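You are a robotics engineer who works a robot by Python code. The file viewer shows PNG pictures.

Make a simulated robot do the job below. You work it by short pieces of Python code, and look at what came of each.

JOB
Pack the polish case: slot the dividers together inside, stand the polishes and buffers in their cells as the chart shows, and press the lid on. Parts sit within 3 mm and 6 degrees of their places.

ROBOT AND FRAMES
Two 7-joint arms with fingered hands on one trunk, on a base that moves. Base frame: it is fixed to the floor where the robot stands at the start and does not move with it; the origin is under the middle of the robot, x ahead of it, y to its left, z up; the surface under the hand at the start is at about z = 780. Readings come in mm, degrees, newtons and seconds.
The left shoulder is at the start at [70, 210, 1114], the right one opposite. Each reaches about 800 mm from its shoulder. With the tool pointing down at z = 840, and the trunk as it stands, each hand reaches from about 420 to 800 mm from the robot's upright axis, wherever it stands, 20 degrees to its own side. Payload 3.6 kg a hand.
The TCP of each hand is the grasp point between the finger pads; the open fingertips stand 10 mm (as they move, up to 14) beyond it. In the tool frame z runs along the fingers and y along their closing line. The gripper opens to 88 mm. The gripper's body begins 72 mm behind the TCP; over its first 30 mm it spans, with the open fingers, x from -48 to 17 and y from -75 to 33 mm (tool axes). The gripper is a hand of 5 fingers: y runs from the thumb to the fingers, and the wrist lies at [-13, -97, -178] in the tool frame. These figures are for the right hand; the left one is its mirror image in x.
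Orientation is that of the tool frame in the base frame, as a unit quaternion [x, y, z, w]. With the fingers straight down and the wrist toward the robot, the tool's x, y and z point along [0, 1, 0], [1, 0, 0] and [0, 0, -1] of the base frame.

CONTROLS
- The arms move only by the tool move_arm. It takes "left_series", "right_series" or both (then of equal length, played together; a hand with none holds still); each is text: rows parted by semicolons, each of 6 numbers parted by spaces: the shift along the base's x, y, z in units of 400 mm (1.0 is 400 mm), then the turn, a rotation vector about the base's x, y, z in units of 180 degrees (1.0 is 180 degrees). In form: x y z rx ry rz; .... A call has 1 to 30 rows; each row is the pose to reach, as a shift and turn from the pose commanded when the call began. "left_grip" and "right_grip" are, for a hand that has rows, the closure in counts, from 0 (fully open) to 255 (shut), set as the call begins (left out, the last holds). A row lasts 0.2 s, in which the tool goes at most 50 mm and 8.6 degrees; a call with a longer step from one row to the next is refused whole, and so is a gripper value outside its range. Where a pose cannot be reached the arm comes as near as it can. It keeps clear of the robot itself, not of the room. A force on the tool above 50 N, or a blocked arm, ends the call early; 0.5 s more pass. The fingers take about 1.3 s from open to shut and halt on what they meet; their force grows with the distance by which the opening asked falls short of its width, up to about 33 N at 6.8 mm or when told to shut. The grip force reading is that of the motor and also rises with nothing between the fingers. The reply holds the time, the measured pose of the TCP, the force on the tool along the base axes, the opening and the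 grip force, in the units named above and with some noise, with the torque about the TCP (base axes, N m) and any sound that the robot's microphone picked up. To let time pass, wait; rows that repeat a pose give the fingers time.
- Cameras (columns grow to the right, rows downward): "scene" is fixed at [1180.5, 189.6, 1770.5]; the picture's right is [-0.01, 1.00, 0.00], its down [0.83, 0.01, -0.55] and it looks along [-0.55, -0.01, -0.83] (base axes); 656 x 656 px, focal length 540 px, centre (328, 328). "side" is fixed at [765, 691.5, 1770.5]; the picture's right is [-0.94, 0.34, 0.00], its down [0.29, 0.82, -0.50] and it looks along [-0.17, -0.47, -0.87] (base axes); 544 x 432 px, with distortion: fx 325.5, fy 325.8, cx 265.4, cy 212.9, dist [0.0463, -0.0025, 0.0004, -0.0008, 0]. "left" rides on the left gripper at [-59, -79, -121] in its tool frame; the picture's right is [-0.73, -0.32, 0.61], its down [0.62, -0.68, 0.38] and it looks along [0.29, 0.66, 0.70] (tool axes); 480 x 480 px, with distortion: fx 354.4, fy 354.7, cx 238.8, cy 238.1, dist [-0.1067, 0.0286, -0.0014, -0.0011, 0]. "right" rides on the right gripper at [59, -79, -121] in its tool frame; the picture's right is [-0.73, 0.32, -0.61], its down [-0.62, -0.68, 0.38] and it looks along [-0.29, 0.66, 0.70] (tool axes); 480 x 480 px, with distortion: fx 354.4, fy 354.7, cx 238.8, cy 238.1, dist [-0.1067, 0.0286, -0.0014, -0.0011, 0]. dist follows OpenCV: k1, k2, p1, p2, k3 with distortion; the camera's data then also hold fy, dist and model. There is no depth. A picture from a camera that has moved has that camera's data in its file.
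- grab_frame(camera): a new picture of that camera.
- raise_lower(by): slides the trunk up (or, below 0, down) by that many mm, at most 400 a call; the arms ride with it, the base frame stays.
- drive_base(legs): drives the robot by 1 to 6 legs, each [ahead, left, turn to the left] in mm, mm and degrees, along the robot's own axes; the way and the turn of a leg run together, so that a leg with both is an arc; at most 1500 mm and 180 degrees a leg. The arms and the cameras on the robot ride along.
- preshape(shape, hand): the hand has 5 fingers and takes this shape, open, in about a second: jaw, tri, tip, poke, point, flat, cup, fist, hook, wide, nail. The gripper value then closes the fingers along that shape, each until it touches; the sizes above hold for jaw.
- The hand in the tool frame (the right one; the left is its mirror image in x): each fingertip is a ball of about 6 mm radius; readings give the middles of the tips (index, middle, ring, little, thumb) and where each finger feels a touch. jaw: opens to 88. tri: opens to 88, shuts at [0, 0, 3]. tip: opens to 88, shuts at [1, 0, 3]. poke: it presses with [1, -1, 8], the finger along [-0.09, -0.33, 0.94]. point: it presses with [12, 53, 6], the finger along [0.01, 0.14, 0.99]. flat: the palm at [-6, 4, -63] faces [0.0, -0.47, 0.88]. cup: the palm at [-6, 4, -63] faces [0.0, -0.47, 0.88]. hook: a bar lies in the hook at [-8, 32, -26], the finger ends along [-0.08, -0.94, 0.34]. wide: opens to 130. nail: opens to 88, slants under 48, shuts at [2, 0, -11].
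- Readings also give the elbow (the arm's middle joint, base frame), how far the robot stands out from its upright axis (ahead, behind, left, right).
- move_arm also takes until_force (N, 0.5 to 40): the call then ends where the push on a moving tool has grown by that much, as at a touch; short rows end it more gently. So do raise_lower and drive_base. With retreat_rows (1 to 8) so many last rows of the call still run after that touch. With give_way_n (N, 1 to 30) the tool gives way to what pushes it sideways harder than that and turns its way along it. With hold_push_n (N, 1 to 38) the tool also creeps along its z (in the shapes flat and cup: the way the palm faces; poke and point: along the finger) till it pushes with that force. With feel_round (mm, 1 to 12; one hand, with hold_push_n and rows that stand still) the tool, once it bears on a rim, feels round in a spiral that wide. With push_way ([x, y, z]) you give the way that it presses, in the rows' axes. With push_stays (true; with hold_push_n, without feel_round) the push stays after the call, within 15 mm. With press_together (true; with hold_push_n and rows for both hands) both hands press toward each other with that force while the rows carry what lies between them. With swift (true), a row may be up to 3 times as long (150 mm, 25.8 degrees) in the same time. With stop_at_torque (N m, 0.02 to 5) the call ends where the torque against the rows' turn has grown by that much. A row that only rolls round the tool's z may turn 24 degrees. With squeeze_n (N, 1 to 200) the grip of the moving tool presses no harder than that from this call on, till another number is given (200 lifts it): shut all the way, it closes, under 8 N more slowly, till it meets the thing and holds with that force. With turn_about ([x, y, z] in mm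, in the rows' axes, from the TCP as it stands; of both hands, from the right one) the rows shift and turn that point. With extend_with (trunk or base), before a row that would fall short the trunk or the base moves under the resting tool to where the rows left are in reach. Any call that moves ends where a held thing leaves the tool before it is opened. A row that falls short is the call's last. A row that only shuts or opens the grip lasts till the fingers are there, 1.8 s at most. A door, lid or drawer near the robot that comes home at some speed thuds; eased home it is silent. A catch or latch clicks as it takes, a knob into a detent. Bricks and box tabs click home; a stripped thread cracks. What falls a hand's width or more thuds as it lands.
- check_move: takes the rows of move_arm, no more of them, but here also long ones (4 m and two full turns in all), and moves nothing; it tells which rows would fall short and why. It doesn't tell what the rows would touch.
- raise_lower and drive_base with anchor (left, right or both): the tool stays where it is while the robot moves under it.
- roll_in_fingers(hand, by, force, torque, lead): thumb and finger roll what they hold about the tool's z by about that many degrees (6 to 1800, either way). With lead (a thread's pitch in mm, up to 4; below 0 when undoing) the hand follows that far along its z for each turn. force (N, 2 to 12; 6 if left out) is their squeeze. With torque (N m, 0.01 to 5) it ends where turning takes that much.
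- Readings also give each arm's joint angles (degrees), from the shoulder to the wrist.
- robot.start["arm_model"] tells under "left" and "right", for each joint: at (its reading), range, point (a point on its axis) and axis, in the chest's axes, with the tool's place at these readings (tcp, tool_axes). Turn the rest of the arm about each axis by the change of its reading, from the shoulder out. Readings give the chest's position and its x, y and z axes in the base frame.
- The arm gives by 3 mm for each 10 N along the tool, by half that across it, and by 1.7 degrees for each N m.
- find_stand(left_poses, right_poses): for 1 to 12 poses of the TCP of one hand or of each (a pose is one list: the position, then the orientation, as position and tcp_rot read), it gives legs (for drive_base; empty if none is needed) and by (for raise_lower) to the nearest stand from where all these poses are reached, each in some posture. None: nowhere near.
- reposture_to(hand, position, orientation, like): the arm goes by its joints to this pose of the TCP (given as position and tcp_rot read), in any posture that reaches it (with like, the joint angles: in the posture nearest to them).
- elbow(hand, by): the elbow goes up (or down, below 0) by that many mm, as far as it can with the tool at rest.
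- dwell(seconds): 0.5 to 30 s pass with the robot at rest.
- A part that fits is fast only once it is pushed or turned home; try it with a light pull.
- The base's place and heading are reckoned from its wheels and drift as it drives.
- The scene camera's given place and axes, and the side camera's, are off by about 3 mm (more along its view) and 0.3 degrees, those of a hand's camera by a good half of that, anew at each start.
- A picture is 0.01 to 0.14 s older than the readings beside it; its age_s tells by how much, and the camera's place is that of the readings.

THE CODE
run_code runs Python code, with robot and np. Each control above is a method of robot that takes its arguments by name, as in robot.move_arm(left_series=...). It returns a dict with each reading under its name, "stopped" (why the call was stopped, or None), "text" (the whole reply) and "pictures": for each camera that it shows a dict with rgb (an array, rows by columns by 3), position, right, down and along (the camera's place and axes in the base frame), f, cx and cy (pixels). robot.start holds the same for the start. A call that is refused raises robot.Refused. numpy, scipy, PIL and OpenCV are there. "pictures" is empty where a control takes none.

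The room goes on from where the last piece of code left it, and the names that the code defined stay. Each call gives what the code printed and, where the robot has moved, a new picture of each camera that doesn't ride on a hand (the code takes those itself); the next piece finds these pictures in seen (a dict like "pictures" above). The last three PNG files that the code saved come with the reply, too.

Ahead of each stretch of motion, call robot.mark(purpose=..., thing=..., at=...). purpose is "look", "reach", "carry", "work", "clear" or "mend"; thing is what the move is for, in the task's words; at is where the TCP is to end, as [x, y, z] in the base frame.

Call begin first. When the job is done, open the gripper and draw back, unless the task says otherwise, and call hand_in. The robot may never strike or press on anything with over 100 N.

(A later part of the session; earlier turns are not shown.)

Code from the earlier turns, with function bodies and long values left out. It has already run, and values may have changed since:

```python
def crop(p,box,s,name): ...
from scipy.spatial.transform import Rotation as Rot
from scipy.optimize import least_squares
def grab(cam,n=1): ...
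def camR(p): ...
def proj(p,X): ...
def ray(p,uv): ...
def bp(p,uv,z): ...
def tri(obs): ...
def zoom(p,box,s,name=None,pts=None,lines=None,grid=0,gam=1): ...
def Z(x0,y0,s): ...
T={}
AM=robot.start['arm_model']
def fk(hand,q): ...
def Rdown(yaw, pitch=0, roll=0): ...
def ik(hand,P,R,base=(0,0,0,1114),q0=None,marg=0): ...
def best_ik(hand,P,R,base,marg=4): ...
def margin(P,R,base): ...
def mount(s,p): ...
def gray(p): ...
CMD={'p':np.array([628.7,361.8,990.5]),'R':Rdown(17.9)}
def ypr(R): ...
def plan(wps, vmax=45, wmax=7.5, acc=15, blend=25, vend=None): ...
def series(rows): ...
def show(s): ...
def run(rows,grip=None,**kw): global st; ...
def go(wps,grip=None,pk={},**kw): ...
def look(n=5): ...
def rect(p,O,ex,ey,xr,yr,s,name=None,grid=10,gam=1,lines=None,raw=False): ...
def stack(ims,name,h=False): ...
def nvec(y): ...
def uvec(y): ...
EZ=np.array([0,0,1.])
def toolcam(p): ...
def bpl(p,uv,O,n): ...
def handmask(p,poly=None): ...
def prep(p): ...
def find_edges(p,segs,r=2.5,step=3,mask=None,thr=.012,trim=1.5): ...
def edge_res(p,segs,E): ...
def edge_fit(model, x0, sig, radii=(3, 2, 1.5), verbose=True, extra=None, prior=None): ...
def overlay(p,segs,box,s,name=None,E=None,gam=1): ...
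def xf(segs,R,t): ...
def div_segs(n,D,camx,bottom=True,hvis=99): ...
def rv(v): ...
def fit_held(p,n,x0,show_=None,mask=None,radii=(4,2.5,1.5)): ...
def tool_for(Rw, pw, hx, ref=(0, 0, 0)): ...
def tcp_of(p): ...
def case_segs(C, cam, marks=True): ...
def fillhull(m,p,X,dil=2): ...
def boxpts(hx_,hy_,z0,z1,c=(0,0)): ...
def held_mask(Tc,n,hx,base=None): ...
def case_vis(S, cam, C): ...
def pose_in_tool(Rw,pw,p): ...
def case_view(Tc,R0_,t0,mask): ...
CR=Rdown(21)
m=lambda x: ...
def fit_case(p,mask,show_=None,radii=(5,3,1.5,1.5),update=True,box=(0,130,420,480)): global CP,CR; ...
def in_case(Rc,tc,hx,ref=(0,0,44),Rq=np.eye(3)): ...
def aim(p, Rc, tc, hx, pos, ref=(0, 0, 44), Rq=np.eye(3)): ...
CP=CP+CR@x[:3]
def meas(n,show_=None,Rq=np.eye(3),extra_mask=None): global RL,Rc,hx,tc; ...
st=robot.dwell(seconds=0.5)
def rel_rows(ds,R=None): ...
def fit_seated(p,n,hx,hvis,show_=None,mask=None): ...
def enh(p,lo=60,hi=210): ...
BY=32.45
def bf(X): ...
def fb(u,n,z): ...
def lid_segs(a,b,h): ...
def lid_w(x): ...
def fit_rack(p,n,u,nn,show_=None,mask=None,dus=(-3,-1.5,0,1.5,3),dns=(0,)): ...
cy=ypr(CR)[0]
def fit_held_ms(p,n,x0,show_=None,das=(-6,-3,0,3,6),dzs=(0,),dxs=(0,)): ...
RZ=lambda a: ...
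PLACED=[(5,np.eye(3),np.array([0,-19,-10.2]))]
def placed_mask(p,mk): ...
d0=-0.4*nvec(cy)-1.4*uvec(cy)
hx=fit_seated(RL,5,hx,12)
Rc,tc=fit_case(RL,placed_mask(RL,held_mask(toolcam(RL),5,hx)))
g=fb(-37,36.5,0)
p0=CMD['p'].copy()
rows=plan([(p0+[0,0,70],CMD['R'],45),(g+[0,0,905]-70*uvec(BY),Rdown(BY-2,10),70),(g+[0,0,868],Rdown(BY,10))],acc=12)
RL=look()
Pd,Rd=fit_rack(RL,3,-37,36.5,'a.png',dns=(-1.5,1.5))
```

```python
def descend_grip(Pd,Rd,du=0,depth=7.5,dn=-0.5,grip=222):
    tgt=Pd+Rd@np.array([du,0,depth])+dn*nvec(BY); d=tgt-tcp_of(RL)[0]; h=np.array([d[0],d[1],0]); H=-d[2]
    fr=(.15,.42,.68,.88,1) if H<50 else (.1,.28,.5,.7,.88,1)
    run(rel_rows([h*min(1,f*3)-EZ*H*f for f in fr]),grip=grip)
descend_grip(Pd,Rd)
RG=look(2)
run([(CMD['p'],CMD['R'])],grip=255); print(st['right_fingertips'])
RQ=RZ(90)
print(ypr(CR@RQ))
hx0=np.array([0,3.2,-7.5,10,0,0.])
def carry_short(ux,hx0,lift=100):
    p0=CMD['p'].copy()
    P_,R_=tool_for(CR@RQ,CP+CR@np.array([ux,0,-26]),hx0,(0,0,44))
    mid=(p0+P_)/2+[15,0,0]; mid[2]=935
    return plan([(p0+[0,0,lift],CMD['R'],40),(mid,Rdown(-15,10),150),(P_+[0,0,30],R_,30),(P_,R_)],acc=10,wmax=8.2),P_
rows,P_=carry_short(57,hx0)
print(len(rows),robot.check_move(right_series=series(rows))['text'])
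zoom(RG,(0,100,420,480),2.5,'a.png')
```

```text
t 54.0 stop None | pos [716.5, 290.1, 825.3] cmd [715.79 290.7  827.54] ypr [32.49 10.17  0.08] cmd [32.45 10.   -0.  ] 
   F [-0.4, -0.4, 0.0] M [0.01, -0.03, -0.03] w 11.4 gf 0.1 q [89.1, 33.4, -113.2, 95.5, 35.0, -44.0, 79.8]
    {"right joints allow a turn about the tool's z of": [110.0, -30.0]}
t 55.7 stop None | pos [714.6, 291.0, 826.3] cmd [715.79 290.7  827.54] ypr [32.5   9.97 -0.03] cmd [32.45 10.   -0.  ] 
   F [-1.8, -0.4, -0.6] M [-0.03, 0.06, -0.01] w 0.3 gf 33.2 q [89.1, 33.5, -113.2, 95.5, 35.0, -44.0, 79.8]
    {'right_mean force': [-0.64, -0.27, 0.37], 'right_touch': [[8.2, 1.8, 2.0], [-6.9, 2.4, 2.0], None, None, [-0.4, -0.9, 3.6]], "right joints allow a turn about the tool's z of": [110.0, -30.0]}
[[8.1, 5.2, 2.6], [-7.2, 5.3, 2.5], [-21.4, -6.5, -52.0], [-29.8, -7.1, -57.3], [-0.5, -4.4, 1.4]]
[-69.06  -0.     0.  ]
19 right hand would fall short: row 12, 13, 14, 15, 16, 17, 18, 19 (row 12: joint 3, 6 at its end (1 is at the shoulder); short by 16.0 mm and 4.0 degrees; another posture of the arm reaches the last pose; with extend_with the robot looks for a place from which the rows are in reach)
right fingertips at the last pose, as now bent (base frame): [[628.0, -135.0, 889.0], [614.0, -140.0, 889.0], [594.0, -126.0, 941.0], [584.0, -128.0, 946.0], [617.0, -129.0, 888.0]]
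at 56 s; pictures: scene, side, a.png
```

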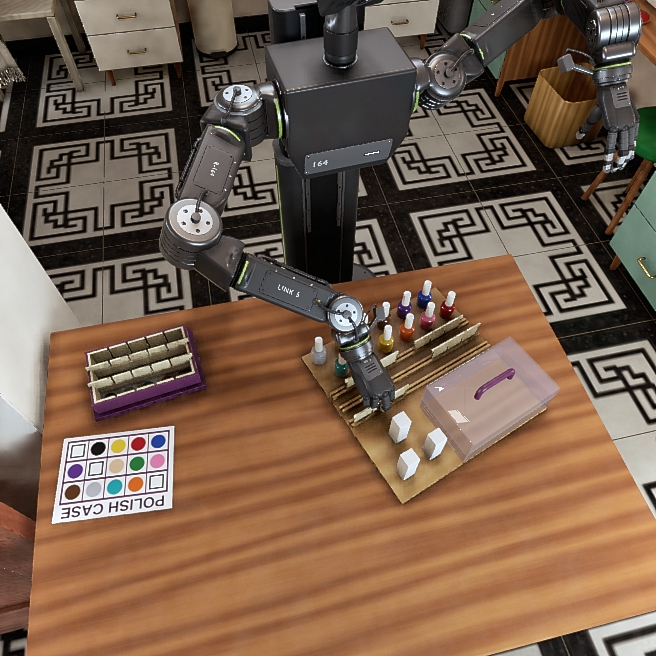

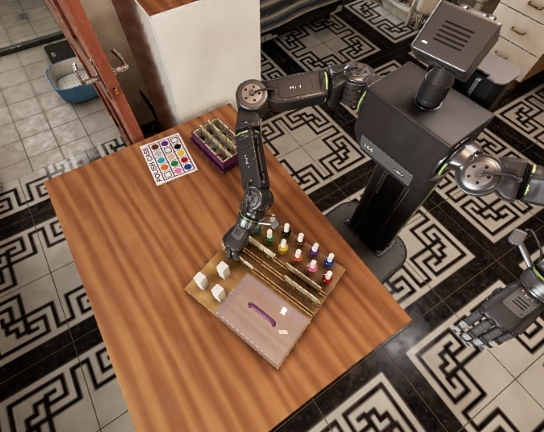

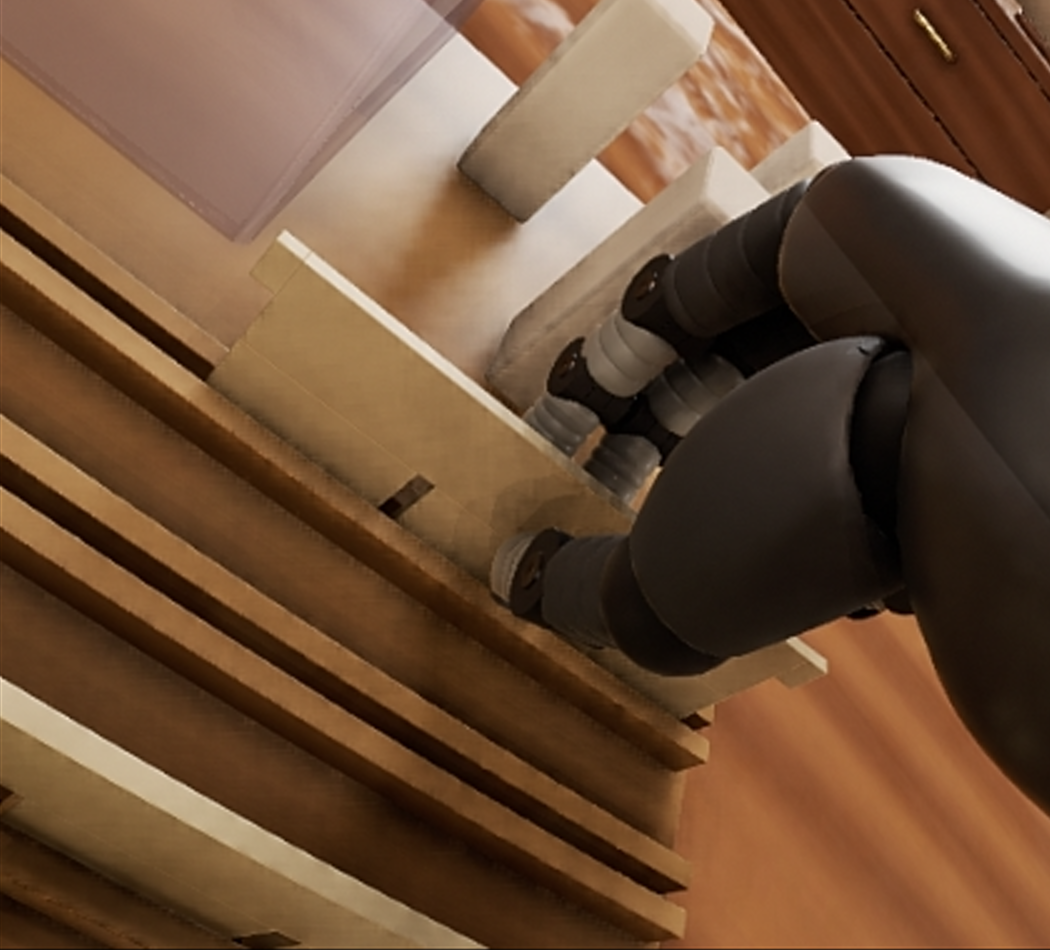

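```python
BASE=(111.3,188,17.85,1113)
def sweep(P,R,seed):
    out=[]; rg=np.array(AM['right']['range'])
    Rb=Rot.from_euler('z',BASE[2],degrees=True).as_matrix(); Pc=Rb.T@(np.array(P)-[BASE[0],BASE[1],BASE[3]]);Rc_=Rb.T@R
    q=np.array(seed,float)
    for q3 in (-145,-130,-115,-100,-85,-70,-55,-40,-25):
        def f(q):
            p,r,_=fk('right',q); return np.r_[p-Pc,Rot.from_matrix(r@Rc_.T).as_rotvec()*300,(q[2]-q3)*5]
        s=least_squares(f,q,max_nfev=50); q=s.x
        mg=np.minimum(q-rg[:,0],rg[:,1]-q)
        print('   ',q.round(0),'err %.1f'%np.linalg.norm(s.fun),'margin %.0f j%d'%(mg.min(),mg.argmin()+1),'elbow z %.0f'%(fk('right',q)[2][3][2]+BASE[3]))
for ux in (57,-57):
  for yaw,seed in((-69,[120,74,-145,108,53,-81,123]),(111,[103,63,-142,58,152,-81,-127])):
    P=CP+CR@np.array([ux,0,-35.]); print(ux,yaw); sweep(P,Rdown(yaw,10),seed)
```

```text
57 -69
    [ 123.   76. -145.  123.   50. -100.  136.] err 0.0 margin -19 j6 elbow z 1141
    [ 110.   79. -130.  123.   47. -104.  133.] err 0.0 margin -23 j6 elbow z 1122
    [  96.   81. -115.  123.   45. -106.  131.] err 0.0 margin -25 j6 elbow z 1109
    [  82.   81. -100.  123.   44. -107.  129.] err 0.0 margin -26 j6 elbow z 1098
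    [  69.   81.  -85.  123.   42. -109.  128.] err 0.0 margin -28 j6 elbow z 1088
    [  55.   81.  -70.  123.   40. -110.  126.] err 0.0 margin -29 j6 elbow z 1077
    [  41.   80.  -55.  123.   38. -112.  123.] err 0.0 margin -31 j6 elbow z 1065
    [  28.   77.  -40.  123.   35. -114.  120.] err 0.0 margin -33 j6 elbow z 1047
    [  16.   72.  -25.  123.   30. -118.  114.] err 0.0 margin -37 j6 elbow z 1019
57 111
    [ 120.   80. -145.   74.  148.  -84. -115.] err 0.0 margin -3 j6 elbow z 1128
    [ 109.   82. -130.   74.  144.  -86. -113.] err 0.0 margin -5 j6 elbow z 1117
    [  97.   83. -115.   74.  142.  -87. -111.] err 0.0 margin -6 j6 elbow z 1108
    [  84.   83. -100.   74.  139.  -88. -110.] err 0.0 margin -7 j6 elbow z 1101
    [  71.   83.  -85.   74.  137.  -89. -109.] err 0.0 margin -8 j6 elbow z 1094
    [  58.   83.  -70.   74.  135.  -91. -108.] err 0.0 margin -10 j6 elbow z 1086
    [  45.   82.  -55.   74.  133.  -92. -106.] err 0.0 margin -11 j6 elbow z 1078
    [  34.   80.  -40.   74.  129.  -94. -105.] err 0.0 margin -13 j6 elbow z 1067
    [  23.   77.  -25.   74.  125.  -97. -102.] err 0.0 margin -16 j6 elbow z 1050
-57 -69
    [ 128.   89. -145.  109.   40.  -91.  113.] err 0.0 margin -10 j6 elbow z 1106
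    [ 113.   89. -130.  109.   40.  -91.  113.] err 0.0 margin -10 j6 elbow z 1105
    [  98.   90. -115.  109.   40.  -91.  113.] err 0.0 margin -10 j6 elbow z 1105
    [  83.   90. -100.  109.   40.  -91.  113.] err 0.0 margin -10 j6 elbow z 1104
    [ 69.  90. -85. 109.  40. -91. 112.] err 0.0 margin -10 j6 elbow z 1104
    [ 54.  90. -70. 109.  40. -91. 112.] err 0.0 margin -10 j6 elbow z 1103
    [ 39.  89. -55. 109.  40. -91. 112.] err 0.0 margin -10 j6 elbow z 1102
    [ 24.  89. -40. 109.  40. -91. 112.] err 0.0 margin -10 j6 elbow z 1101
    [  9.  89. -25. 109.  39. -92. 112.] err 0.0 margin -11 j6 elbow z 1100
-57 111
    [  83.   58. -145.   11.  177. -115. -142.] err 3.2 margin -34 j6 elbow z 1068
    [  81.   59. -130.   11.  164. -115. -141.] err 3.2 margin -34 j6 elbow z 1068
    [  79.   59. -115.   11.  152. -116. -140.] err 3.2 margin -35 j6 elbow z 1068
    [  77.   60. -100.   11.  139. -116. -138.] err 3.2 margin -35 j6 elbow z 1068
    [  75.   60.  -85.   11.  127. -117. -137.] err 3.2 margin -36 j6 elbow z 1068
    [  72.   59.  -70.   11.  114. -118. -137.] err 3.2 margin -37 j6 elbow z 1068
    [  70.   59.  -55.   11.  101. -120. -136.] err 3.2 margin -39 j6 elbow z 1068
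    [  68.   58.  -40.   11.   88. -121. -136.] err 3.2 margin -40 j6 elbow z 1068
    [  67.   57.  -25.   11.   74. -122. -136.] err 3.2 margin -41 j6 elbow z 1068
at 56 s; pictures: none, as the robot has not moved
```

```python
def sweep(P,R,seed,base=BASE,zs=(1230,1190,1150,1110,1070,1030,990,950)):
    rg=np.array(AM['right']['range'])
    Rb=Rot.from_euler('z',base[2],degrees=True).as_matrix(); Pc=Rb.T@(np.array(P)-[base[0],base[1],base[3]]);Rc_=Rb.T@R
    for ez in zs:
        def f(q):
            p,r,pts=fk('right',q); return np.r_[p-Pc,Rot.from_matrix(r@Rc_.T).as_rotvec()*300,(pts[3][2]+base[3]-ez)*.3,.002*(q-seed)]
        s=least_squares(f,np.array(seed,float),max_nfev=80); q=s.x
        mg=np.minimum(q-rg[:,0],rg[:,1]-q)
        print('   ',ez,q.round(0),'err %.1f'%np.linalg.norm(s.fun[:6]),'margin %.0f j%d'%(mg.min(),mg.argmin()+1))
for ux in (57,-57):
  for yaw,seed in((-69,[90,70,-105,108,53,-81,123]),(111,[90,63,-110,58,152,-81,-127])):
    P=CP+CR@np.array([ux,0,-20.]); print(ux,yaw); sweep(P,Rdown(yaw,10),np.array(seed,float))
```

```text
57 -69
    1230 [ 137.   53. -175.  122.   61.  -79.  152.] err 0.0 margin -28 j3
    1190 [ 134.   64. -166.  122.   56.  -89.  146.] err 0.0 margin -19 j3
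    1150 [ 124.   73. -151.  122.   50.  -97.  140.] err 0.0 margin -16 j6
    1110 [  98.   79. -120.  122.   45. -103.  133.] err 0.0 margin -22 j6
    1070 [  50.   80.  -68.  122.   38. -109.  126.] err 0.0 margin -28 j6
    1030 [  21.   75.  -34.  122.   31. -114.  119.] err 0.0 margin -33 j6
    990 [   9.   67.  -18.  122.   23. -118.  110.] err 0.0 margin -37 j6
    950 [   5.   58.   -9.  122.   13. -121.  100.] err 0.0 margin -40 j6
57 111
    1230 [ 124.   43. -205.   74.  207.  -81. -156.] err 2.0 margin -58 j3
    1190 [ 130.   60. -185.   73.  180.  -77. -138.] err 0.0 margin -38 j3
    1150 [ 127.   73. -164.   73.  159.  -80. -124.] err 0.0 margin -17 j3
    1110 [ 101.   81. -123.   73.  144.  -85. -114.] err 0.0 margin -4 j6
    1070 [  41.   81.  -51.   73.  132.  -91. -107.] err 0.0 margin -10 j6
    1030 [  18.   73.  -17.   73.  120.  -99. -102.] err 0.0 margin -18 j6
    990 [  14.   64.   -0.   73.  108. -108.  -98.] err 0.0 margin -27 j6
    950 [  17.   53.   13.   73.   94. -119.  -96.] err 0.0 margin -38 j6
-57 -69
    1230 [ 146.   57. -191.  108.   58.  -64.  137.] err 0.0 margin -44 j3
    1190 [ 150.   69. -185.  108.   52.  -74.  130.] err 0.0 margin -38 j3
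    1150 [ 330.  101. -358.  108.   46.  -82.  123.] err 0.0 margin -211 j3
    1110 [ 128.   88. -148.  108.   40.  -88.  116.] err 0.0 margin -7 j6
    1070 [ 174.   97. -188.  108.   34.  -94.  109.] err 0.0 margin -41 j3
    1030 [ -9.  75.   1. 108.  28. -98. 101.] err 0.0 margin -17 j6
    990 [  -7.   66.    6.  108.   20. -102.   93.] err 0.0 margin -21 j6
    950 [ 176.  123. -169.  108.   11. -104.   83.] err 0.0 margin -23 j6
-57 111
    1230 [ 107.   54. -194.   39.  203. -100. -152.] err 21.1 margin -47 j3
    1190 [ 103.   54. -191.   35.  203. -102. -151.] err 16.9 margin -44 j3
    1150 [  99.   55. -187.   30.  204. -105. -150.] err 12.5 margin -40 j3
    1110 [  93.   55. -182.   24.  204. -108. -149.] err 8.3 margin -40 j5
    1070 [  85.   55. -174.   14.  203. -113. -147.] err 5.4 margin -39 j5
    1030 [  58.   51.   25.   19.   29. -128. -138.] err 6.6 margin -47 j6
    990 [  69.   53. -163.   -5.  207. -121. -142.] err 10.4 margin -43 j5
    950 [  65.   52. -160.  -10.  208. -123. -141.] err 14.5 margin -44 j5
at 56 s; pictures: none, as the robot has not moved
```

```python
def maxmargin(P,R,base,seed=(90,60,-105,90,50,-60,100)):
    rg=np.array(AM['right']['range']); seed=np.array(seed,float)
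    Rb=Rot.from_euler('z',base[2],degrees=True).as_matrix(); Pc=Rb.T@(np.array(P)-[base[0],base[1],base[3]]);Rc_=Rb.T@R
    def f(q):
        p,r,pts=fk('right',q); return np.r_[p-Pc,Rot.from_matrix(r@Rc_.T).as_rotvec()*300,(q[2]+112)*.05,.002*(q-seed)]
    s=least_squares(f,seed,max_nfev=80); q=s.x; mg=np.minimum(q-rg[:,0],rg[:,1]-q)
    return '%d(j%d%s)'%(mg.min(),mg.argmin()+1,'' if np.linalg.norm(s.fun[:6])<1 else ' FAIL')
cs=lambda a,b,z: CP+CR@np.array([a,b,-z])
tests=[('s57',cs(57,0,0),-69,12),('s57U',cs(57,0,90),-69,12),('s-57',cs(-57,0,0),-69,12),('s19far',cs(19,38,0),-69,12),('s19farU',cs(19,38,90),-69,12),('S3',fb(180,0,826),32,10),('S2',fb(198,-36,826),32,0),('S1',fb(28,-36,826),32,0),('S4U',fb(-37,36,930),32,10),('red',T['red'],32,0),('silver',T['silver'],32,0),('cfar',cs(-76,38,30),21,0),('cnear',cs(76,-38,30),21,0),('B2',T['B2'],32,0),('lid',fb(144,138,895),32,0)]
for h in (1113,1180,1220,1260,1300):
    print(h,[(n,maxmargin(P,Rdown(y,pt),BASE[:3]+(h,))) for n,P,y,pt in tests])
```

```text
1113 [('s57', '-23(j6)'), ('s57U', '-32(j6)'), ('s-57', '-6(j6)'), ('s19far', '-16(j6)'), ('s19farU', '-25(j6)'), ('S3', '14(j6)'), ('S2', '14(j6)'), ('S1', '22(j6)'), ('S4U', '32(j6)'), ('red', '10(j6)'), ('silver', '15(j4)'), ('cfar', '35(j3)'), ('cnear', '17(j4)'), ('B2', '27(j4)'), ('lid', '11(j2)')]
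1180 [('s57', '-16(j6)'), ('s57U', '-25(j6)'), ('s-57', '0(j6)'), ('s19far', '-9(j6)'), ('s19farU', '-18(j6)'), ('S3', '17(j6)'), ('S2', '15(j6)'), ('S1', '25(j6)'), ('S4U', '34(j6)'), ('red', '8(j6)'), ('silver', '20(j4)'), ('cfar', '34(j3)'), ('cnear', '22(j4)'), ('B2', '9(j4 FAIL)'), ('lid', '8(j2)')]
1220 [('s57', '-12(j6)'), ('s57U', '-21(j6)'), ('s-57', '4(j6)'), ('s19far', '-5(j6)'), ('s19farU', '-14(j6)'), ('S3', '19(j6)'), ('S2', '17(j6)'), ('S1', '27(j6)'), ('S4U', '35(j3)'), ('red', '9(j6)'), ('silver', '24(j4)'), ('cfar', '33(j5)'), ('cnear', '26(j4)'), ('B2', '9(j4 FAIL)'), ('lid', '3(j2)')]
1260 [('s57', '-8(j6)'), ('s57U', '-17(j6)'), ('s-57', '8(j6)'), ('s19far', '-1(j6)'), ('s19farU', '-10(j6)'), ('S3', '22(j2)'), ('S2', '20(j6)'), ('S1', '30(j6)'), ('S4U', '34(j3)'), ('red', '10(j6)'), ('silver', '29(j4)'), ('cfar', '14(j5)'), ('cnear', '31(j4)'), ('B2', '9(j4 FAIL)'), ('lid', '0(j2 FAIL)')]
1300 [('s57', '-4(j6)'), ('s57U', '-13(j6)'), ('s-57', '12(j6)'), ('s19far', '2(j6)'), ('s19farU', '-6(j6)'), ('S3', '19(j2)'), ('S2', '18(j2)'), ('S1', '34(j6)'), ('S4U', '34(j3)'), ('red', '13(j6)'), ('silver', '34(j3)'), ('cfar', '-7(j5)'), ('cnear', '34(j3)'), ('B2', '9(j4 FAIL)'), ('lid', '0(j2 FAIL)')]
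at 56 s; pictures: none, as the robot has not moved
```

```python
rng=np.random.default_rng(0)
RG_=np.array(AM['right']['range'])
def allsol(P,R,base,N=25,seeds=None):
    Rb=Rot.from_euler('z',base[2],degrees=True).as_matrix(); Pc=Rb.T@(np.array(P)-[base[0],base[1],base[3]]);Rc_=Rb.T@R
    out=[]
    for i in range(N if seeds is None else len(seeds)):
        q0=rng.uniform(RG_[:,0],RG_[:,1]) if seeds is None else np.array(seeds[i],float)
        def f(q):
            p,r,pts=fk('right',q); mg=np.minimum(q-RG_[:,0],RG_[:,1]-q)
            return np.r_[p-Pc,Rot.from_matrix(r@Rc_.T).as_rotvec()*300,.004*np.maximum(0,30-mg)**1.5*3]
        s=least_squares(f,q0,max_nfev=60); q=s.x; mg=np.minimum(q-RG_[:,0],RG_[:,1]-q)
        if np.linalg.norm(s.fun[:6])<1 and not any(np.abs(q-o[1]).max()<10 for o in out): out.append((mg.min(),q,Rb@fk('right',q)[2][3]+[base[0],base[1],base[3]]))
    return sorted(out,key=lambda o:-o[0])
for n,P,y,pt in [('s57',cs(57,0,0),-69,12),('s-57',cs(-57,0,0),-69,12),('s57',cs(57,0,0),111,12),('s-19',cs(-19,0,0),111,12)]:
    print(n,y)
    for o in allsol(P,Rdown(y,pt),BASE)[:4]: print('  %.0f'%o[0],o[1].round(0),o[2].round(0))
```

```text
s57 -69
  9 [ -49.  137.    1.  121. -118.   72.  -19.] [ 483. -135. 1240.]
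  5 [ 111.  -18.  141.  121.   49.   -9. -142.] [ 489.  167. 1201.]
  5 [ 111.  -18.  141.  121. -131.    9.   38.] [ 489.  167. 1201.]
  3 [  24.  -20.   42.  121.  121.   78. -154.] [346. 134. 852.]
s-57 -69
  20 [ -42.  126.  -10.  107. -124.   61.  -36.] [ 450. -188. 1226.]
  19 [-42. 126. -10. 107.  56. -62. 144.] [ 450. -189. 1226.]
  19 [102.  -4. 127. 107. -30.  -9. -69.] [ 531.  101. 1159.]
  17 [ 99.  -6. 124. 107. 138.  11. 125.] [ 529.  109. 1147.]
s57 111
  2 [-57. 119.   1.  69.   1.  79.  41.] [ 456. -206. 1169.]
  0 [ -63.  107.   23.   69.  162.  -81. -127.] [ 428. -236. 1136.]
  -3 [  98.   78. -127.   69.  -30.   84.   60.] [ 413. -248. 1107.]
  -3 [  96.   79. -124.   69.  149.  -84. -119.] [ 412. -249. 1105.]
s-19 111
  -18 [-80. 122.   7.  38.  11.  99.  33.] [ 480. -187. 1113.]
  -19 [  88.   67. -130.   38.  -20.  100.   45.] [ 456. -212. 1090.]
  -19 [ -85.  115.   34.   38.  170.  -99. -139.] [ 463. -206. 1100.]
  -20 [  83.   69. -119.   38.  154. -101. -133.] [ 452. -215. 1083.]
at 56 s; pictures: none, as the robot has not moved
```

```python
def Rt(yaw,pitch,roll):
    # roll about the plate's normal (world horizontal), applied after the pitch; roll>0: wrist toward tool -x
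    return Rot.from_rotvec(np.radians(roll)*nvec(yaw)).as_matrix().T@Rdown(yaw,pitch)
print(Rt(0,0,20)@np.array([0,0,-100]))
def mm(P,R,base,seed=(90,60,-105,90,50,-60,100),q3=-112):
    seed=np.array(seed,float)
    Rb=Rot.from_euler('z',base[2],degrees=True).as_matrix(); Pc=Rb.T@(np.array(P)-[base[0],base[1],base[3]]);Rc_=Rb.T@R
    def f(q):
        p,r,pts=fk('right',q); return np.r_[p-Pc,Rot.from_matrix(r@Rc_.T).as_rotvec()*300,(q[2]-q3)*.05,.002*(q-seed)]
    s=least_squares(f,seed,max_nfev=40); q=s.x; mg=np.minimum(q-RG_[:,0],RG_[:,1]-q)
    return (mg.min() if np.linalg.norm(s.fun[:6])<1 else -99),mg.argmin()+1
def rep(base,roll,pt=11,extra=[]):
    tests=[('s57',cs(57,0,0),-69,pt),('s57U',cs(57,0,75),-69,pt),('s-57',cs(-57,0,0),-69,pt),('S3',fb(180,0,826),32,pt),('S2',fb(198,-36,826),32,0),('S1',fb(28,-36,826),32,0),('S4U',fb(-37,36,930),32,pt)]
    print(base,roll,' '.join('%s %d(j%d)'%((n,)+mm(P,Rt(y,p_,roll),base)) for n,P,y,p_ in tests),' '.join('%s %d(j%d)'%((n,)+mm(P,Rdown(y,p_),base)) for n,P,y,p_ in extra))
for h in (1113,1220,1300,1380):
    for roll in (0,15,30): rep(BASE[:3]+(h,),roll)
ex=[('red',T['red'],32,0),('blueU',T['blue']+[0,0,90],32,0),('silver',T['silver'],32,0),('cfar',cs(-76,38,30),21,0),('cnear',cs(76,-38,30),21,0),('B2',T['B2'],32,0),('lid',fb(144,138,895),32,0)]
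for b in [(111,320,18,1200),(111,320,5,1200),(150,330,5,1250),(100,380,0,1250),(150,380,0,1250),(150,300,10,1300)]: rep(b,0,extra=ex)
```

```text
[ 0.   34.2  93.97]
(111.3, 188, 17.85, 1113) 0 s57 -22(j6) s57U -30(j6) s-57 -6(j6) S3 14(j6) S2 14(j6) S1 22(j6) S4U 32(j6) 
(111.3, 188, 17.85, 1113) 15 s57 -27(j6) s57U -35(j6) s-57 -14(j6) S3 3(j6) S2 2(j6) S1 7(j6) S4U 19(j6) 
(111.3, 188, 17.85, 1113) 30 s57 -33(j6) s57U -41(j6) s-57 -21(j6) S3 -6(j6) S2 -9(j6) S1 -6(j6) S4U 7(j6) 
(111.3, 188, 17.85, 1220) 0 s57 -11(j6) s57U -18(j6) s-57 5(j6) S3 19(j6) S2 17(j6) S1 27(j6) S4U 35(j3) 
(111.3, 188, 17.85, 1220) 15 s57 -16(j6) s57U -24(j6) s-57 -1(j6) S3 8(j6) S2 5(j6) S1 12(j6) S4U 22(j6) 
(111.3, 188, 17.85, 1220) 30 s57 -21(j6) s57U -30(j6) s-57 -8(j6) S3 0(j6) S2 -5(j6) S1 -1(j6) S4U 9(j6) 
(111.3, 188, 17.85, 1300) 0 s57 -3(j6) s57U -10(j6) s-57 13(j6) S3 20(j2) S2 18(j2) S1 34(j6) S4U 34(j3) 
(111.3, 188, 17.85, 1300) 15 s57 -7(j6) s57U -15(j6) s-57 7(j6) S3 12(j2) S2 10(j2) S1 19(j6) S4U 26(j6) 
(111.3, 188, 17.85, 1300) 30 s57 -12(j6) s57U -21(j6) s-57 1(j6) S3 3(j2) S2 0(j2) S1 6(j6) S4U 13(j6) 
(111.3, 188, 17.85, 1380) 0 s57 6(j6) s57U -2(j6) s-57 24(j6) S3 9(j2) S2 11(j2) S1 34(j3) S4U 35(j3) 
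(111.3, 188, 17.85, 1380) 15 s57 3(j6) s57U -6(j6) s-57 19(j6) S3 -99(j2) S2 -1(j2) S1 29(j6) S4U 33(j6) 
(111.3, 188, 17.85, 1380) 30 s57 0(j6) s57U -11(j6) s-57 -99(j4) S3 -99(j2) S2 -99(j2) S1 18(j6) S4U 21(j6) 
(111, 320, 18, 1200) 0 s57 4(j6) s57U -3(j6) s-57 23(j6) S3 14(j6) S2 11(j6) S1 30(j4) S4U 34(j3) red 2(j6) blueU -3(j6) silver 19(j4) cfar -7(j5) cnear 34(j3) B2 35(j3) lid 34(j6)
(111, 320, 5, 1200) 0 s57 1(j6) s57U -5(j6) s-57 20(j6) S3 20(j6) S2 17(j6) S1 34(j3) S4U 34(j3) red 8(j6) blueU 6(j6) silver 28(j4) cfar -99(j5) cnear 34(j3) B2 -99(j4) lid 17(j2)
(150, 330, 5, 1250) 0 s57 5(j6) s57U -1(j6) s-57 24(j6) S3 18(j6) S2 14(j6) S1 34(j6) S4U 34(j3) red 3(j6) blueU -5(j6) silver 26(j4) cfar -99(j4) cnear 34(j3) B2 28(j2) lid 21(j2)
(100, 380, 0, 1250) 0 s57 16(j6) s57U 8(j6) s-57 34(j4) S3 30(j6) S2 25(j6) S1 34(j3) S4U 34(j3) red 15(j6) blueU 8(j6) silver 34(j3) cfar -99(j3) cnear -3(j3) B2 -99(j4) lid 17(j2)
(150, 380, 0, 1250) 0 s57 12(j6) s57U 5(j6) s-57 33(j6) S3 22(j6) S2 17(j6) S1 34(j3) S4U 34(j3) red 6(j6) blueU -1(j6) silver 31(j4) cfar -99(j4) cnear 26(j5) B2 21(j4) lid 23(j2)
(150, 300, 10, 1300) 0 s57 6(j6) s57U 0(j6) s-57 26(j6) S3 20(j6) S2 17(j6) S1 34(j3) S4U 34(j3) red 6(j6) blueU -6(j6) silver 30(j4) cfar 22(j4) cnear 34(j3) B2 14(j4) lid 20(j2)
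at 56 s; pictures: none, as the robot has not moved
```

```python
for h in (1113,1220,1300,1340):
    for roll in (-15,-25): rep(BASE[:3]+(h,),roll)
ex=[('red',T['red'],32,0),('blueU',T['blue']+[0,0,90],32,0),('silver',T['silver'],32,0),('cfar',cs(-76,38,30),-5,0),('cfarU',cs(-76,38,130),-5,0),('cnear',cs(76,-38,30),-5,0),('B2',T['B2'],32,0),('lid',fb(144,138,895),32,0),('lidc',cs(0,0,80),21,0)]
for b in [(100,350,10,1220),(110,350,15,1250),(100,340,18,1230),(90,330,15,1250),(120,340,10,1250)]: rep(b,0,extra=ex)
```

```text
(111.3, 188, 17.85, 1113) -15 s57 -16(j6) s57U -23(j6) s-57 2(j6) S3 25(j6) S2 27(j6) S1 35(j3) S4U 35(j3) 
(111.3, 188, 17.85, 1113) -25 s57 -12(j6) s57U -18(j6) s-57 8(j6) S3 33(j6) S2 35(j3) S1 35(j3) S4U 35(j3) 
(111.3, 188, 17.85, 1220) -15 s57 -7(j6) s57U -13(j6) s-57 12(j6) S3 30(j2) S2 29(j2) S1 35(j3) S4U 35(j3) 
(111.3, 188, 17.85, 1220) -25 s57 -5(j6) s57U -10(j6) s-57 9(j7) S3 33(j2) S2 33(j2) S1 35(j3) S4U 35(j3) 
(111.3, 188, 17.85, 1300) -15 s57 0(j6) s57U -6(j6) s-57 12(j7) S3 25(j2) S2 25(j2) S1 35(j3) S4U 35(j3) 
(111.3, 188, 17.85, 1300) -25 s57 -5(j7) s57U -5(j6) s-57 -1(j7) S3 28(j2) S2 29(j2) S1 35(j3) S4U 35(j3) 
(111.3, 188, 17.85, 1340) -15 s57 2(j7) s57U -3(j6) s-57 9(j7) S3 22(j2) S2 22(j2) S1 35(j3) S4U 35(j3) 
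(111.3, 188, 17.85, 1340) -25 s57 -9(j7) s57U -2(j7) s-57 -6(j7) S3 24(j2) S2 26(j2) S1 35(j3) S4U 35(j3) 
(100, 350, 10, 1220) 0 s57 9(j6) s57U 2(j6) s-57 29(j6) S3 21(j6) S2 18(j6) S1 34(j3) S4U 34(j3) red 8(j6) blueU 2(j6) silver 29(j4) cfar 7(j5) cfarU 35(j3) cnear 35(j3) B2 -99(j4) lid 30(j2) lidc 27(j5)
(110, 350, 15, 1250) 0 s57 13(j6) s57U 5(j6) s-57 33(j6) S3 20(j6) S2 16(j6) S1 34(j3) S4U 34(j3) red 6(j6) blueU -3(j6) silver 28(j4) cfar -7(j5) cfarU 35(j3) cnear 34(j3) B2 33(j4) lid 35(j3) lidc 14(j5)
(100, 340, 18, 1230) 0 s57 11(j6) s57U 3(j6) s-57 31(j6) S3 18(j6) S2 15(j6) S1 34(j3) S4U 34(j3) red 5(j6) blueU -2(j6) silver 25(j4) cfar 0(j5) cfarU 35(j3) cnear 35(j3) B2 35(j3) lid 35(j3) lidc 35(j3)
(90, 330, 15, 1250) 0 s57 11(j6) s57U 3(j6) s-57 31(j6) S3 23(j6) S2 19(j6) S1 34(j3) S4U 34(j3) red 9(j6) blueU 0(j6) silver 31(j4) cfar -1(j5) cfarU 35(j3) cnear 34(j3) B2 -99(j4) lid 32(j2) lidc 18(j5)
(120, 340, 10, 1250) 0 s57 9(j6) s57U 2(j6) s-57 29(j6) S3 20(j6) S2 17(j6) S1 34(j3) S4U 34(j3) red 6(j6) blueU -2(j6) silver 29(j4) cfar 7(j5) cfarU 35(j3) cnear 34(j3) B2 22(j4) lid 28(j2) lidc 23(j5)
at 56 s; pictures: none, as the robot has not moved
```

```python
tests=[('s-57',cs(-57,0,0),-69,12),('s-57U',cs(-57,0,75),-69,12),('s-19',cs(-19,0,0),-69,12),('s-19U',cs(-19,0,70),-69,12),('s57f',cs(57,38,0),-69,9),('s57fU',cs(57,38,65),-69,9),('S3',fb(180,0,826),32,10),('S2',fb(198,-36,826),32,0),('S1',fb(28,-36,826),32,0),('mid',(670,60,920),-15,8)]
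for h in (1320,1350,1370,1390):
    print(h,' '.join('%s %d(j%d)'%((n,)+mm(P,Rdown(y,p_),BASE[:3]+(h,))) for n,P,y,p_ in tests))
print(st['trunk travel left (down, up)'],st['chest position'])
```

```text
1320 s-57 15(j6) s-57U 7(j6) s-19 9(j6) s-19U 1(j6) s57f 2(j6) s57fU -4(j6) S3 18(j2) S2 17(j2) S1 34(j3) mid 7(j6)
1350 s-57 19(j6) s-57U 10(j6) s-19 12(j6) s-19U 4(j6) s57f 6(j6) s57fU -1(j6) S3 15(j2) S2 15(j2) S1 34(j3) mid 10(j6)
1370 s-57 21(j6) s-57U 12(j6) s-19 15(j6) s-19U 6(j6) s57f 9(j6) s57fU 1(j6) S3 11(j2) S2 12(j2) S1 34(j3) mid 11(j6)
1390 s-57 24(j6) s-57U 14(j6) s-19 18(j6) s-19U 9(j6) s57f 12(j6) s57fU 3(j6) S3 6(j2) S2 9(j2) S1 34(j3) mid 13(j6)
[-655.0, 285.0] [109.9, 188.9, 1118.7]
at 56 s; pictures: none, as the robot has not moved
```

```python
P_,R_=tool_for(CR@RQ,CP+CR@np.array([-57,0,-24]),hx0,(0,0,44))
robot.mark(purpose="carry",thing="short divider",at=list(P_-[0,0,58]))
st=robot.raise_lower(by=267); 
CMD['p']=np.array(st['right_position'],float); CMD['R']=Rot.from_quat(st['right_tcp_rot']).as_matrix(); show(st); print(st['chest position'])
RL=look(); hx=fit_held_ms(RL,3,hx0,'a.png')
P_,R_=tool_for(CR@RQ,CP+CR@np.array([-57,0,-24]),hx,(0,0,44))
rows=plan([((690,40,950),Rdown(-12,10),150),(P_+[0,0,25],R_,40),(P_,R_)],acc=12,wmax=8.2)
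print(len(rows),robot.check_move(right_series=series(rows))['text'])
```

```text
t 59.3 stop None | pos [715.4, 291.2, 1092.5] cmd [ 715.4  291.2 1092.5] ypr [32.65  9.91  0.06] cmd [32.65  9.91  0.06] 
   F [-0.5, -0.8, -0.6] M [0.0, 0.01, 0.01] w 0.3 gf 32.4 q [89.3, 33.5, -113.5, 95.6, 34.9, -43.9, 80.0]
    {'right_touch': [[6.8, 1.8, 2.2], [-6.9, 3.4, 2.6], None, None, [0.1, -0.8, 2.2]]}
[112.5, 189.3, 1384.9]
held 181 [ 1.52  4.61 -7.12 13.24 -0.24  0.14] sd [0.07 0.15 0.2  0.12 0.15 0.12]
17 every row is in reach
right fingertips at the last pose, as now bent (base frame): [[666.0, -242.0, 889.0], [653.0, -247.0, 889.0], [632.0, -232.0, 943.0], [622.0, -233.0, 947.0], [656.0, -236.0, 888.0]]
at 59 s; pictures: scene, side, a.png
```

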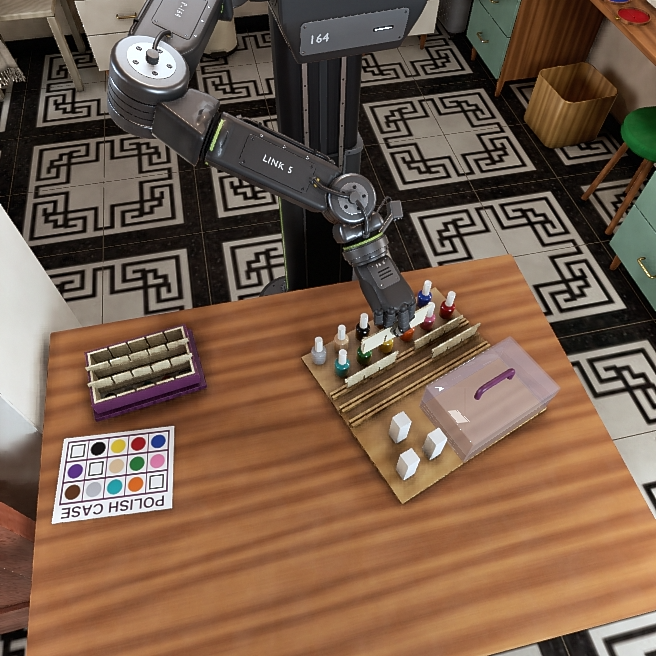

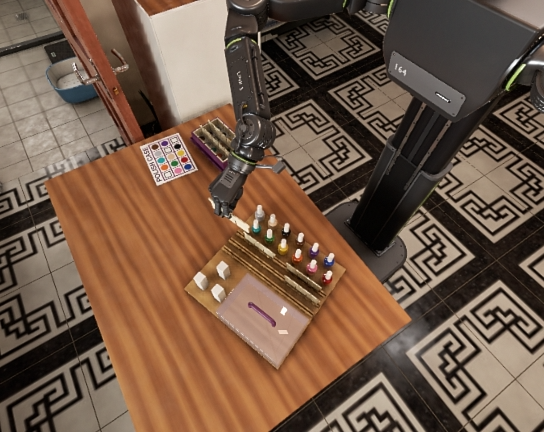

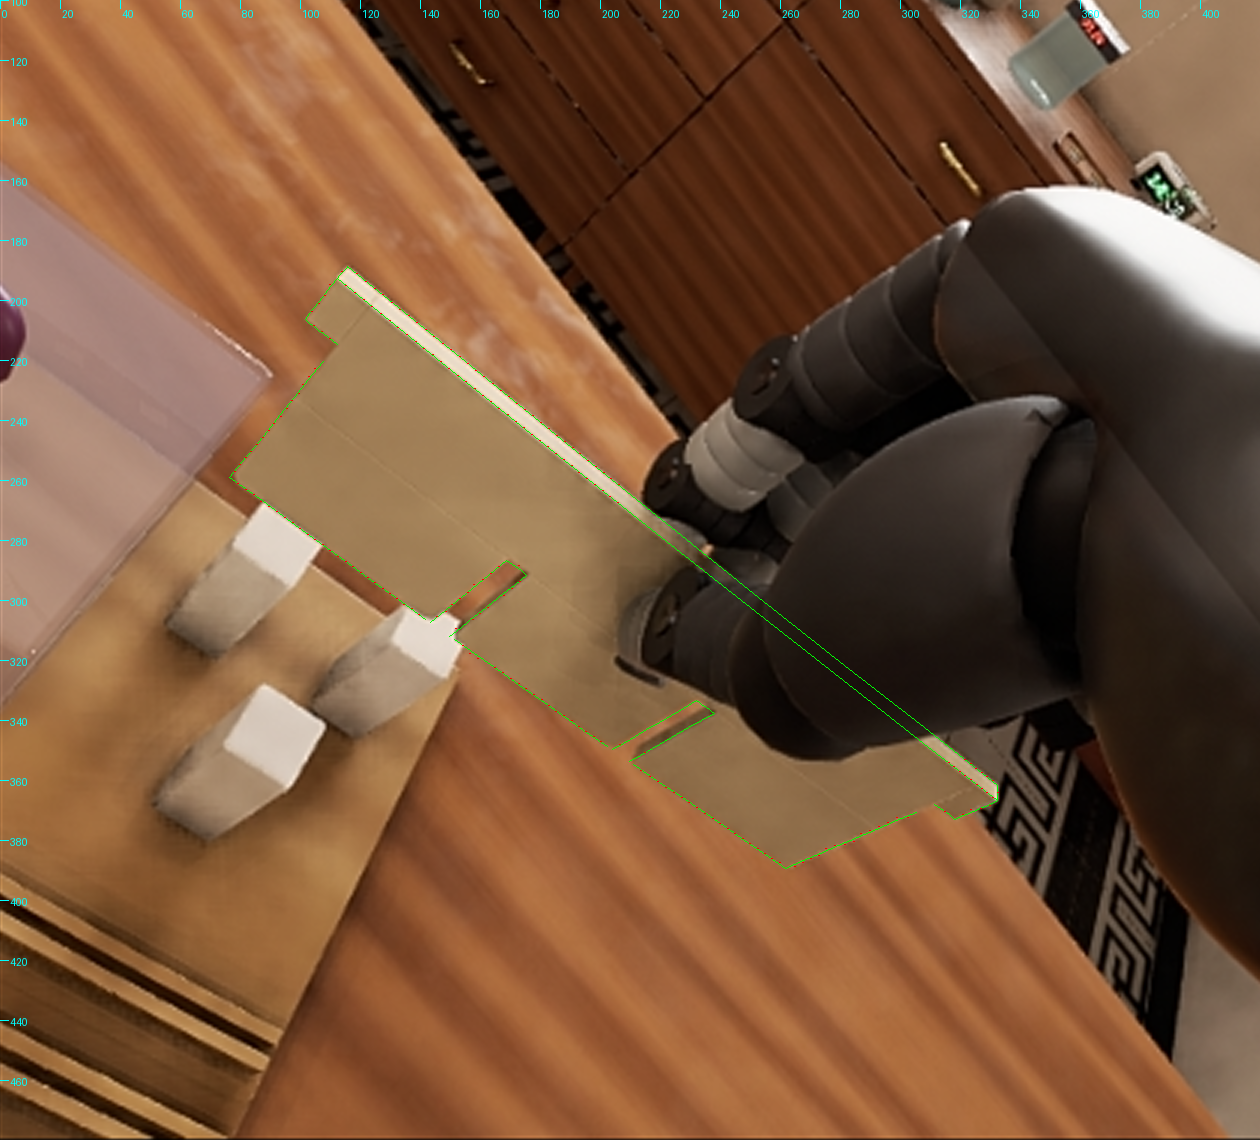

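```python
run(rows); print(st['right_elbow'])
meas(3,'a.png',Rq=RQ,extra_mask=placed_mask)
```

```text
t 63.7 stop None | pos [657.7, -240.2, 892.3] cmd [ 657.41 -238.96  890.11] ypr [-69.02  13.33   0.1 ] cmd [-68.95  13.24   0.23] 
   F [1.3, -0.6, 0.0] M [0.04, 0.04, -0.01] w 0.3 gf 33.0 q [53.6, 62.4, -108.7, 74.9, 29.9, -67.0, 141.5]
    {'right_touch': [[6.9, 2.9, 1.4], [-7.1, 2.8, 2.0], None, None, [0.0, -0.9, 2.0]], "right joints allow a turn about the tool's z of": [80.0, -90.0]}
[440.4, -202.1, 1277.8]
n [193] med|r| [0.15]
held [ 1.51  3.8  -7.32 11.11 -0.18 -0.31] sd [0.06 0.15 0.21 0.12 0.15 0.11]
n [412] med|r| [0.11]
case d [-1.38 -1.44  0.97 -0.07  0.08 -0.07] sd [0.07 0.04 0.15 0.08 0.12 0.04] world [ 638.61 -189.66  829.13] [21.    0.07  0.08]
part in case [-57.26   2.17 -27.21] rot [-2.03 -0.21 -0.49]
tcp [ 1.15 -0.61  2.14]
at 64 s; pictures: scene, side, a.png
```

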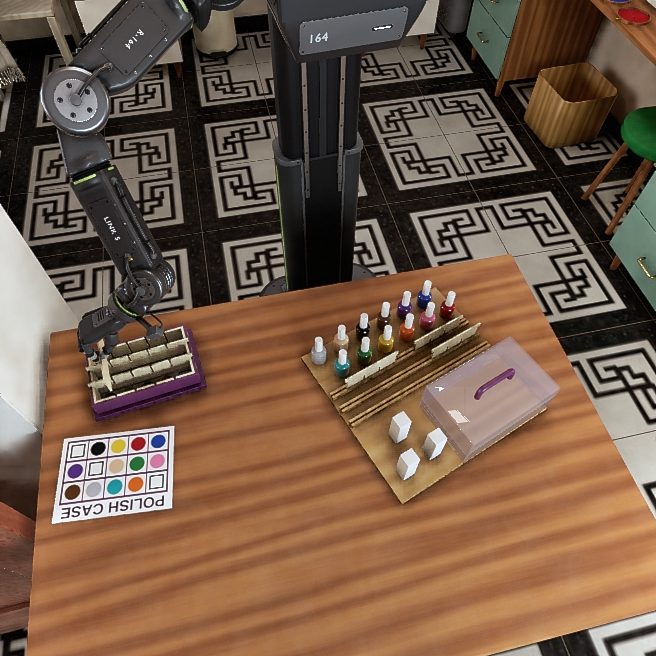

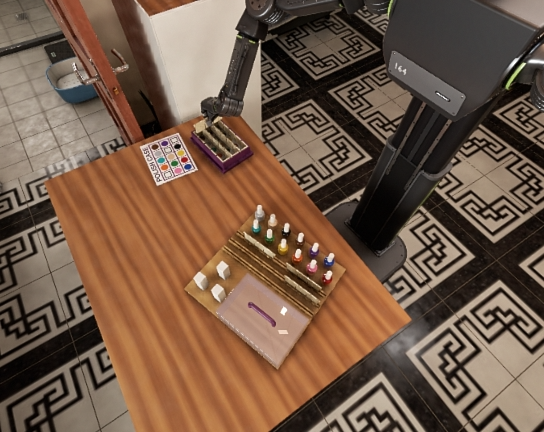

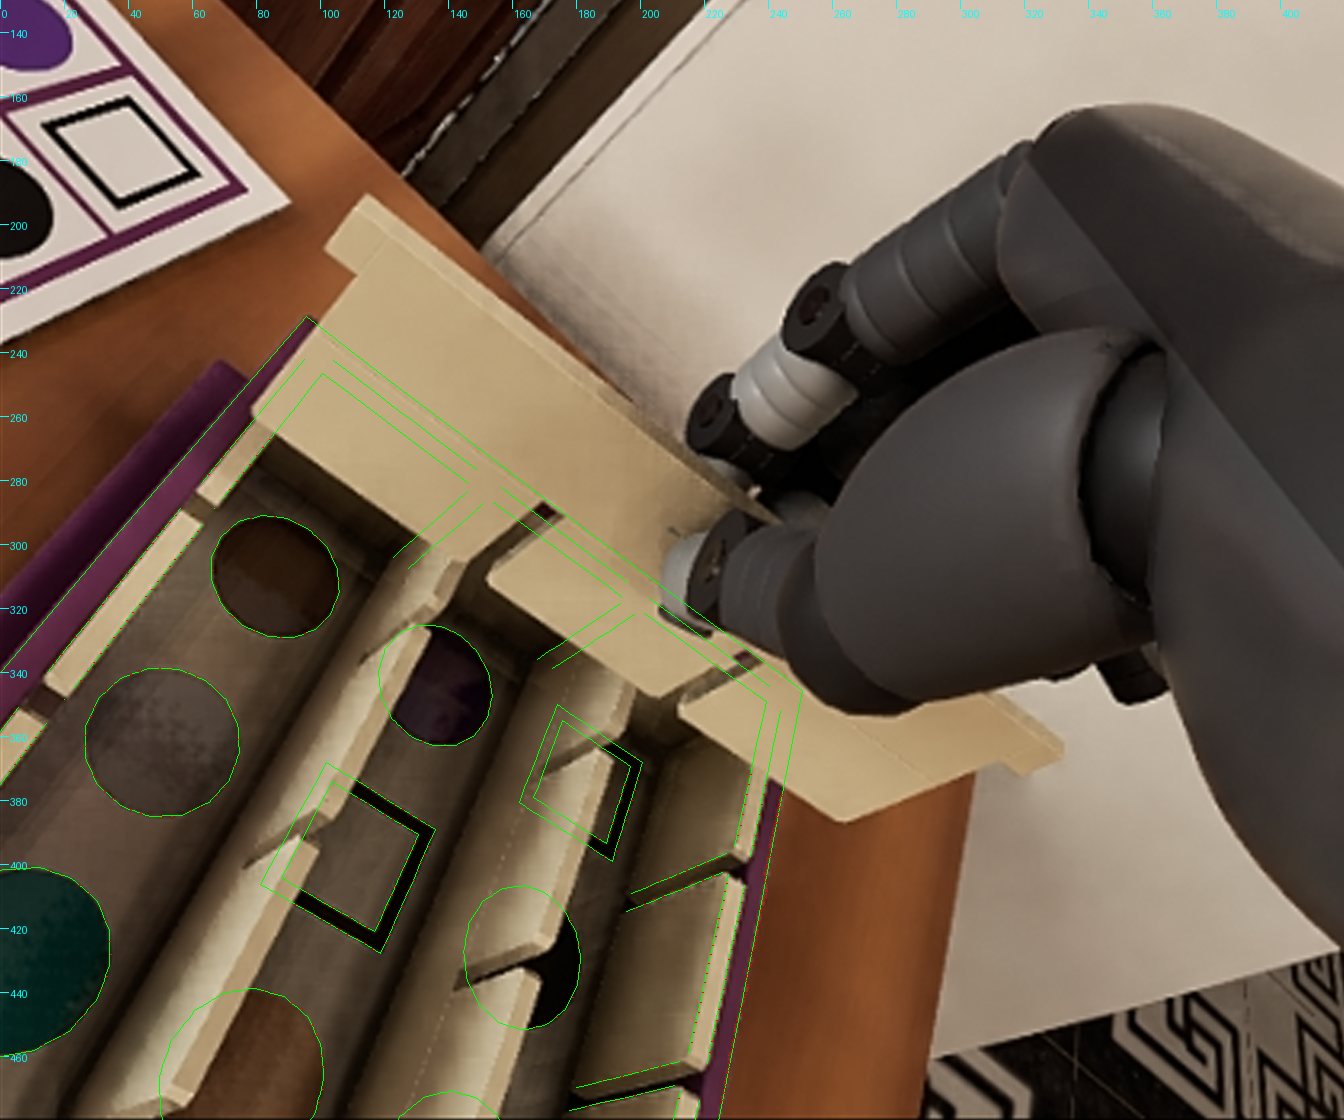

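```python
go([aim(RL,Rc,tc,hx,(-57,0,-12.5),Rq=RQ)],pk=dict(vmax=8,acc=4))
meas(3,'a.png',Rq=RQ,extra_mask=placed_mask)
```

```text
t 65.0 stop None | pos [655.7, -240.7, 875.6] cmd [ 655.65 -240.69  875.49] ypr [-69.42  11.25   0.29] cmd [-69.48  11.21   0.43] 
   F [0.1, -0.1, -0.3] M [0.0, 0.01, 0.0] w 0.3 gf 32.8 q [51.6, 60.9, -108.1, 71.8, 31.2, -63.8, 141.7]
    {'right_touch': [[7.7, 2.4, 2.8], [-7.0, 4.0, 1.5], None, None, [0.2, -1.2, 2.1]], "right joints allow a turn about the tool's z of": [70.0, -80.0]}
n [193] med|r| [0.16]
held [ 1.54  3.82 -7.34 11.1  -0.22 -0.34] sd [0.07 0.17 0.22 0.13 0.16 0.11]
n [378] med|r| [0.13]
case d [-1.74 -0.    1.73 -0.12 -0.01  0.14] sd [0.08 0.03 0.13 0.08 0.13 0.04] world [ 639.23 -191.28  827.4 ] [20.86  0.12 -0.01]
part in case [-55.15  -0.54 -11.71] rot [-0.21 -0.04 -0.04]
tcp [ 0.37 -0.55 -0.33]
at 65 s; pictures: scene, side, a.png
```

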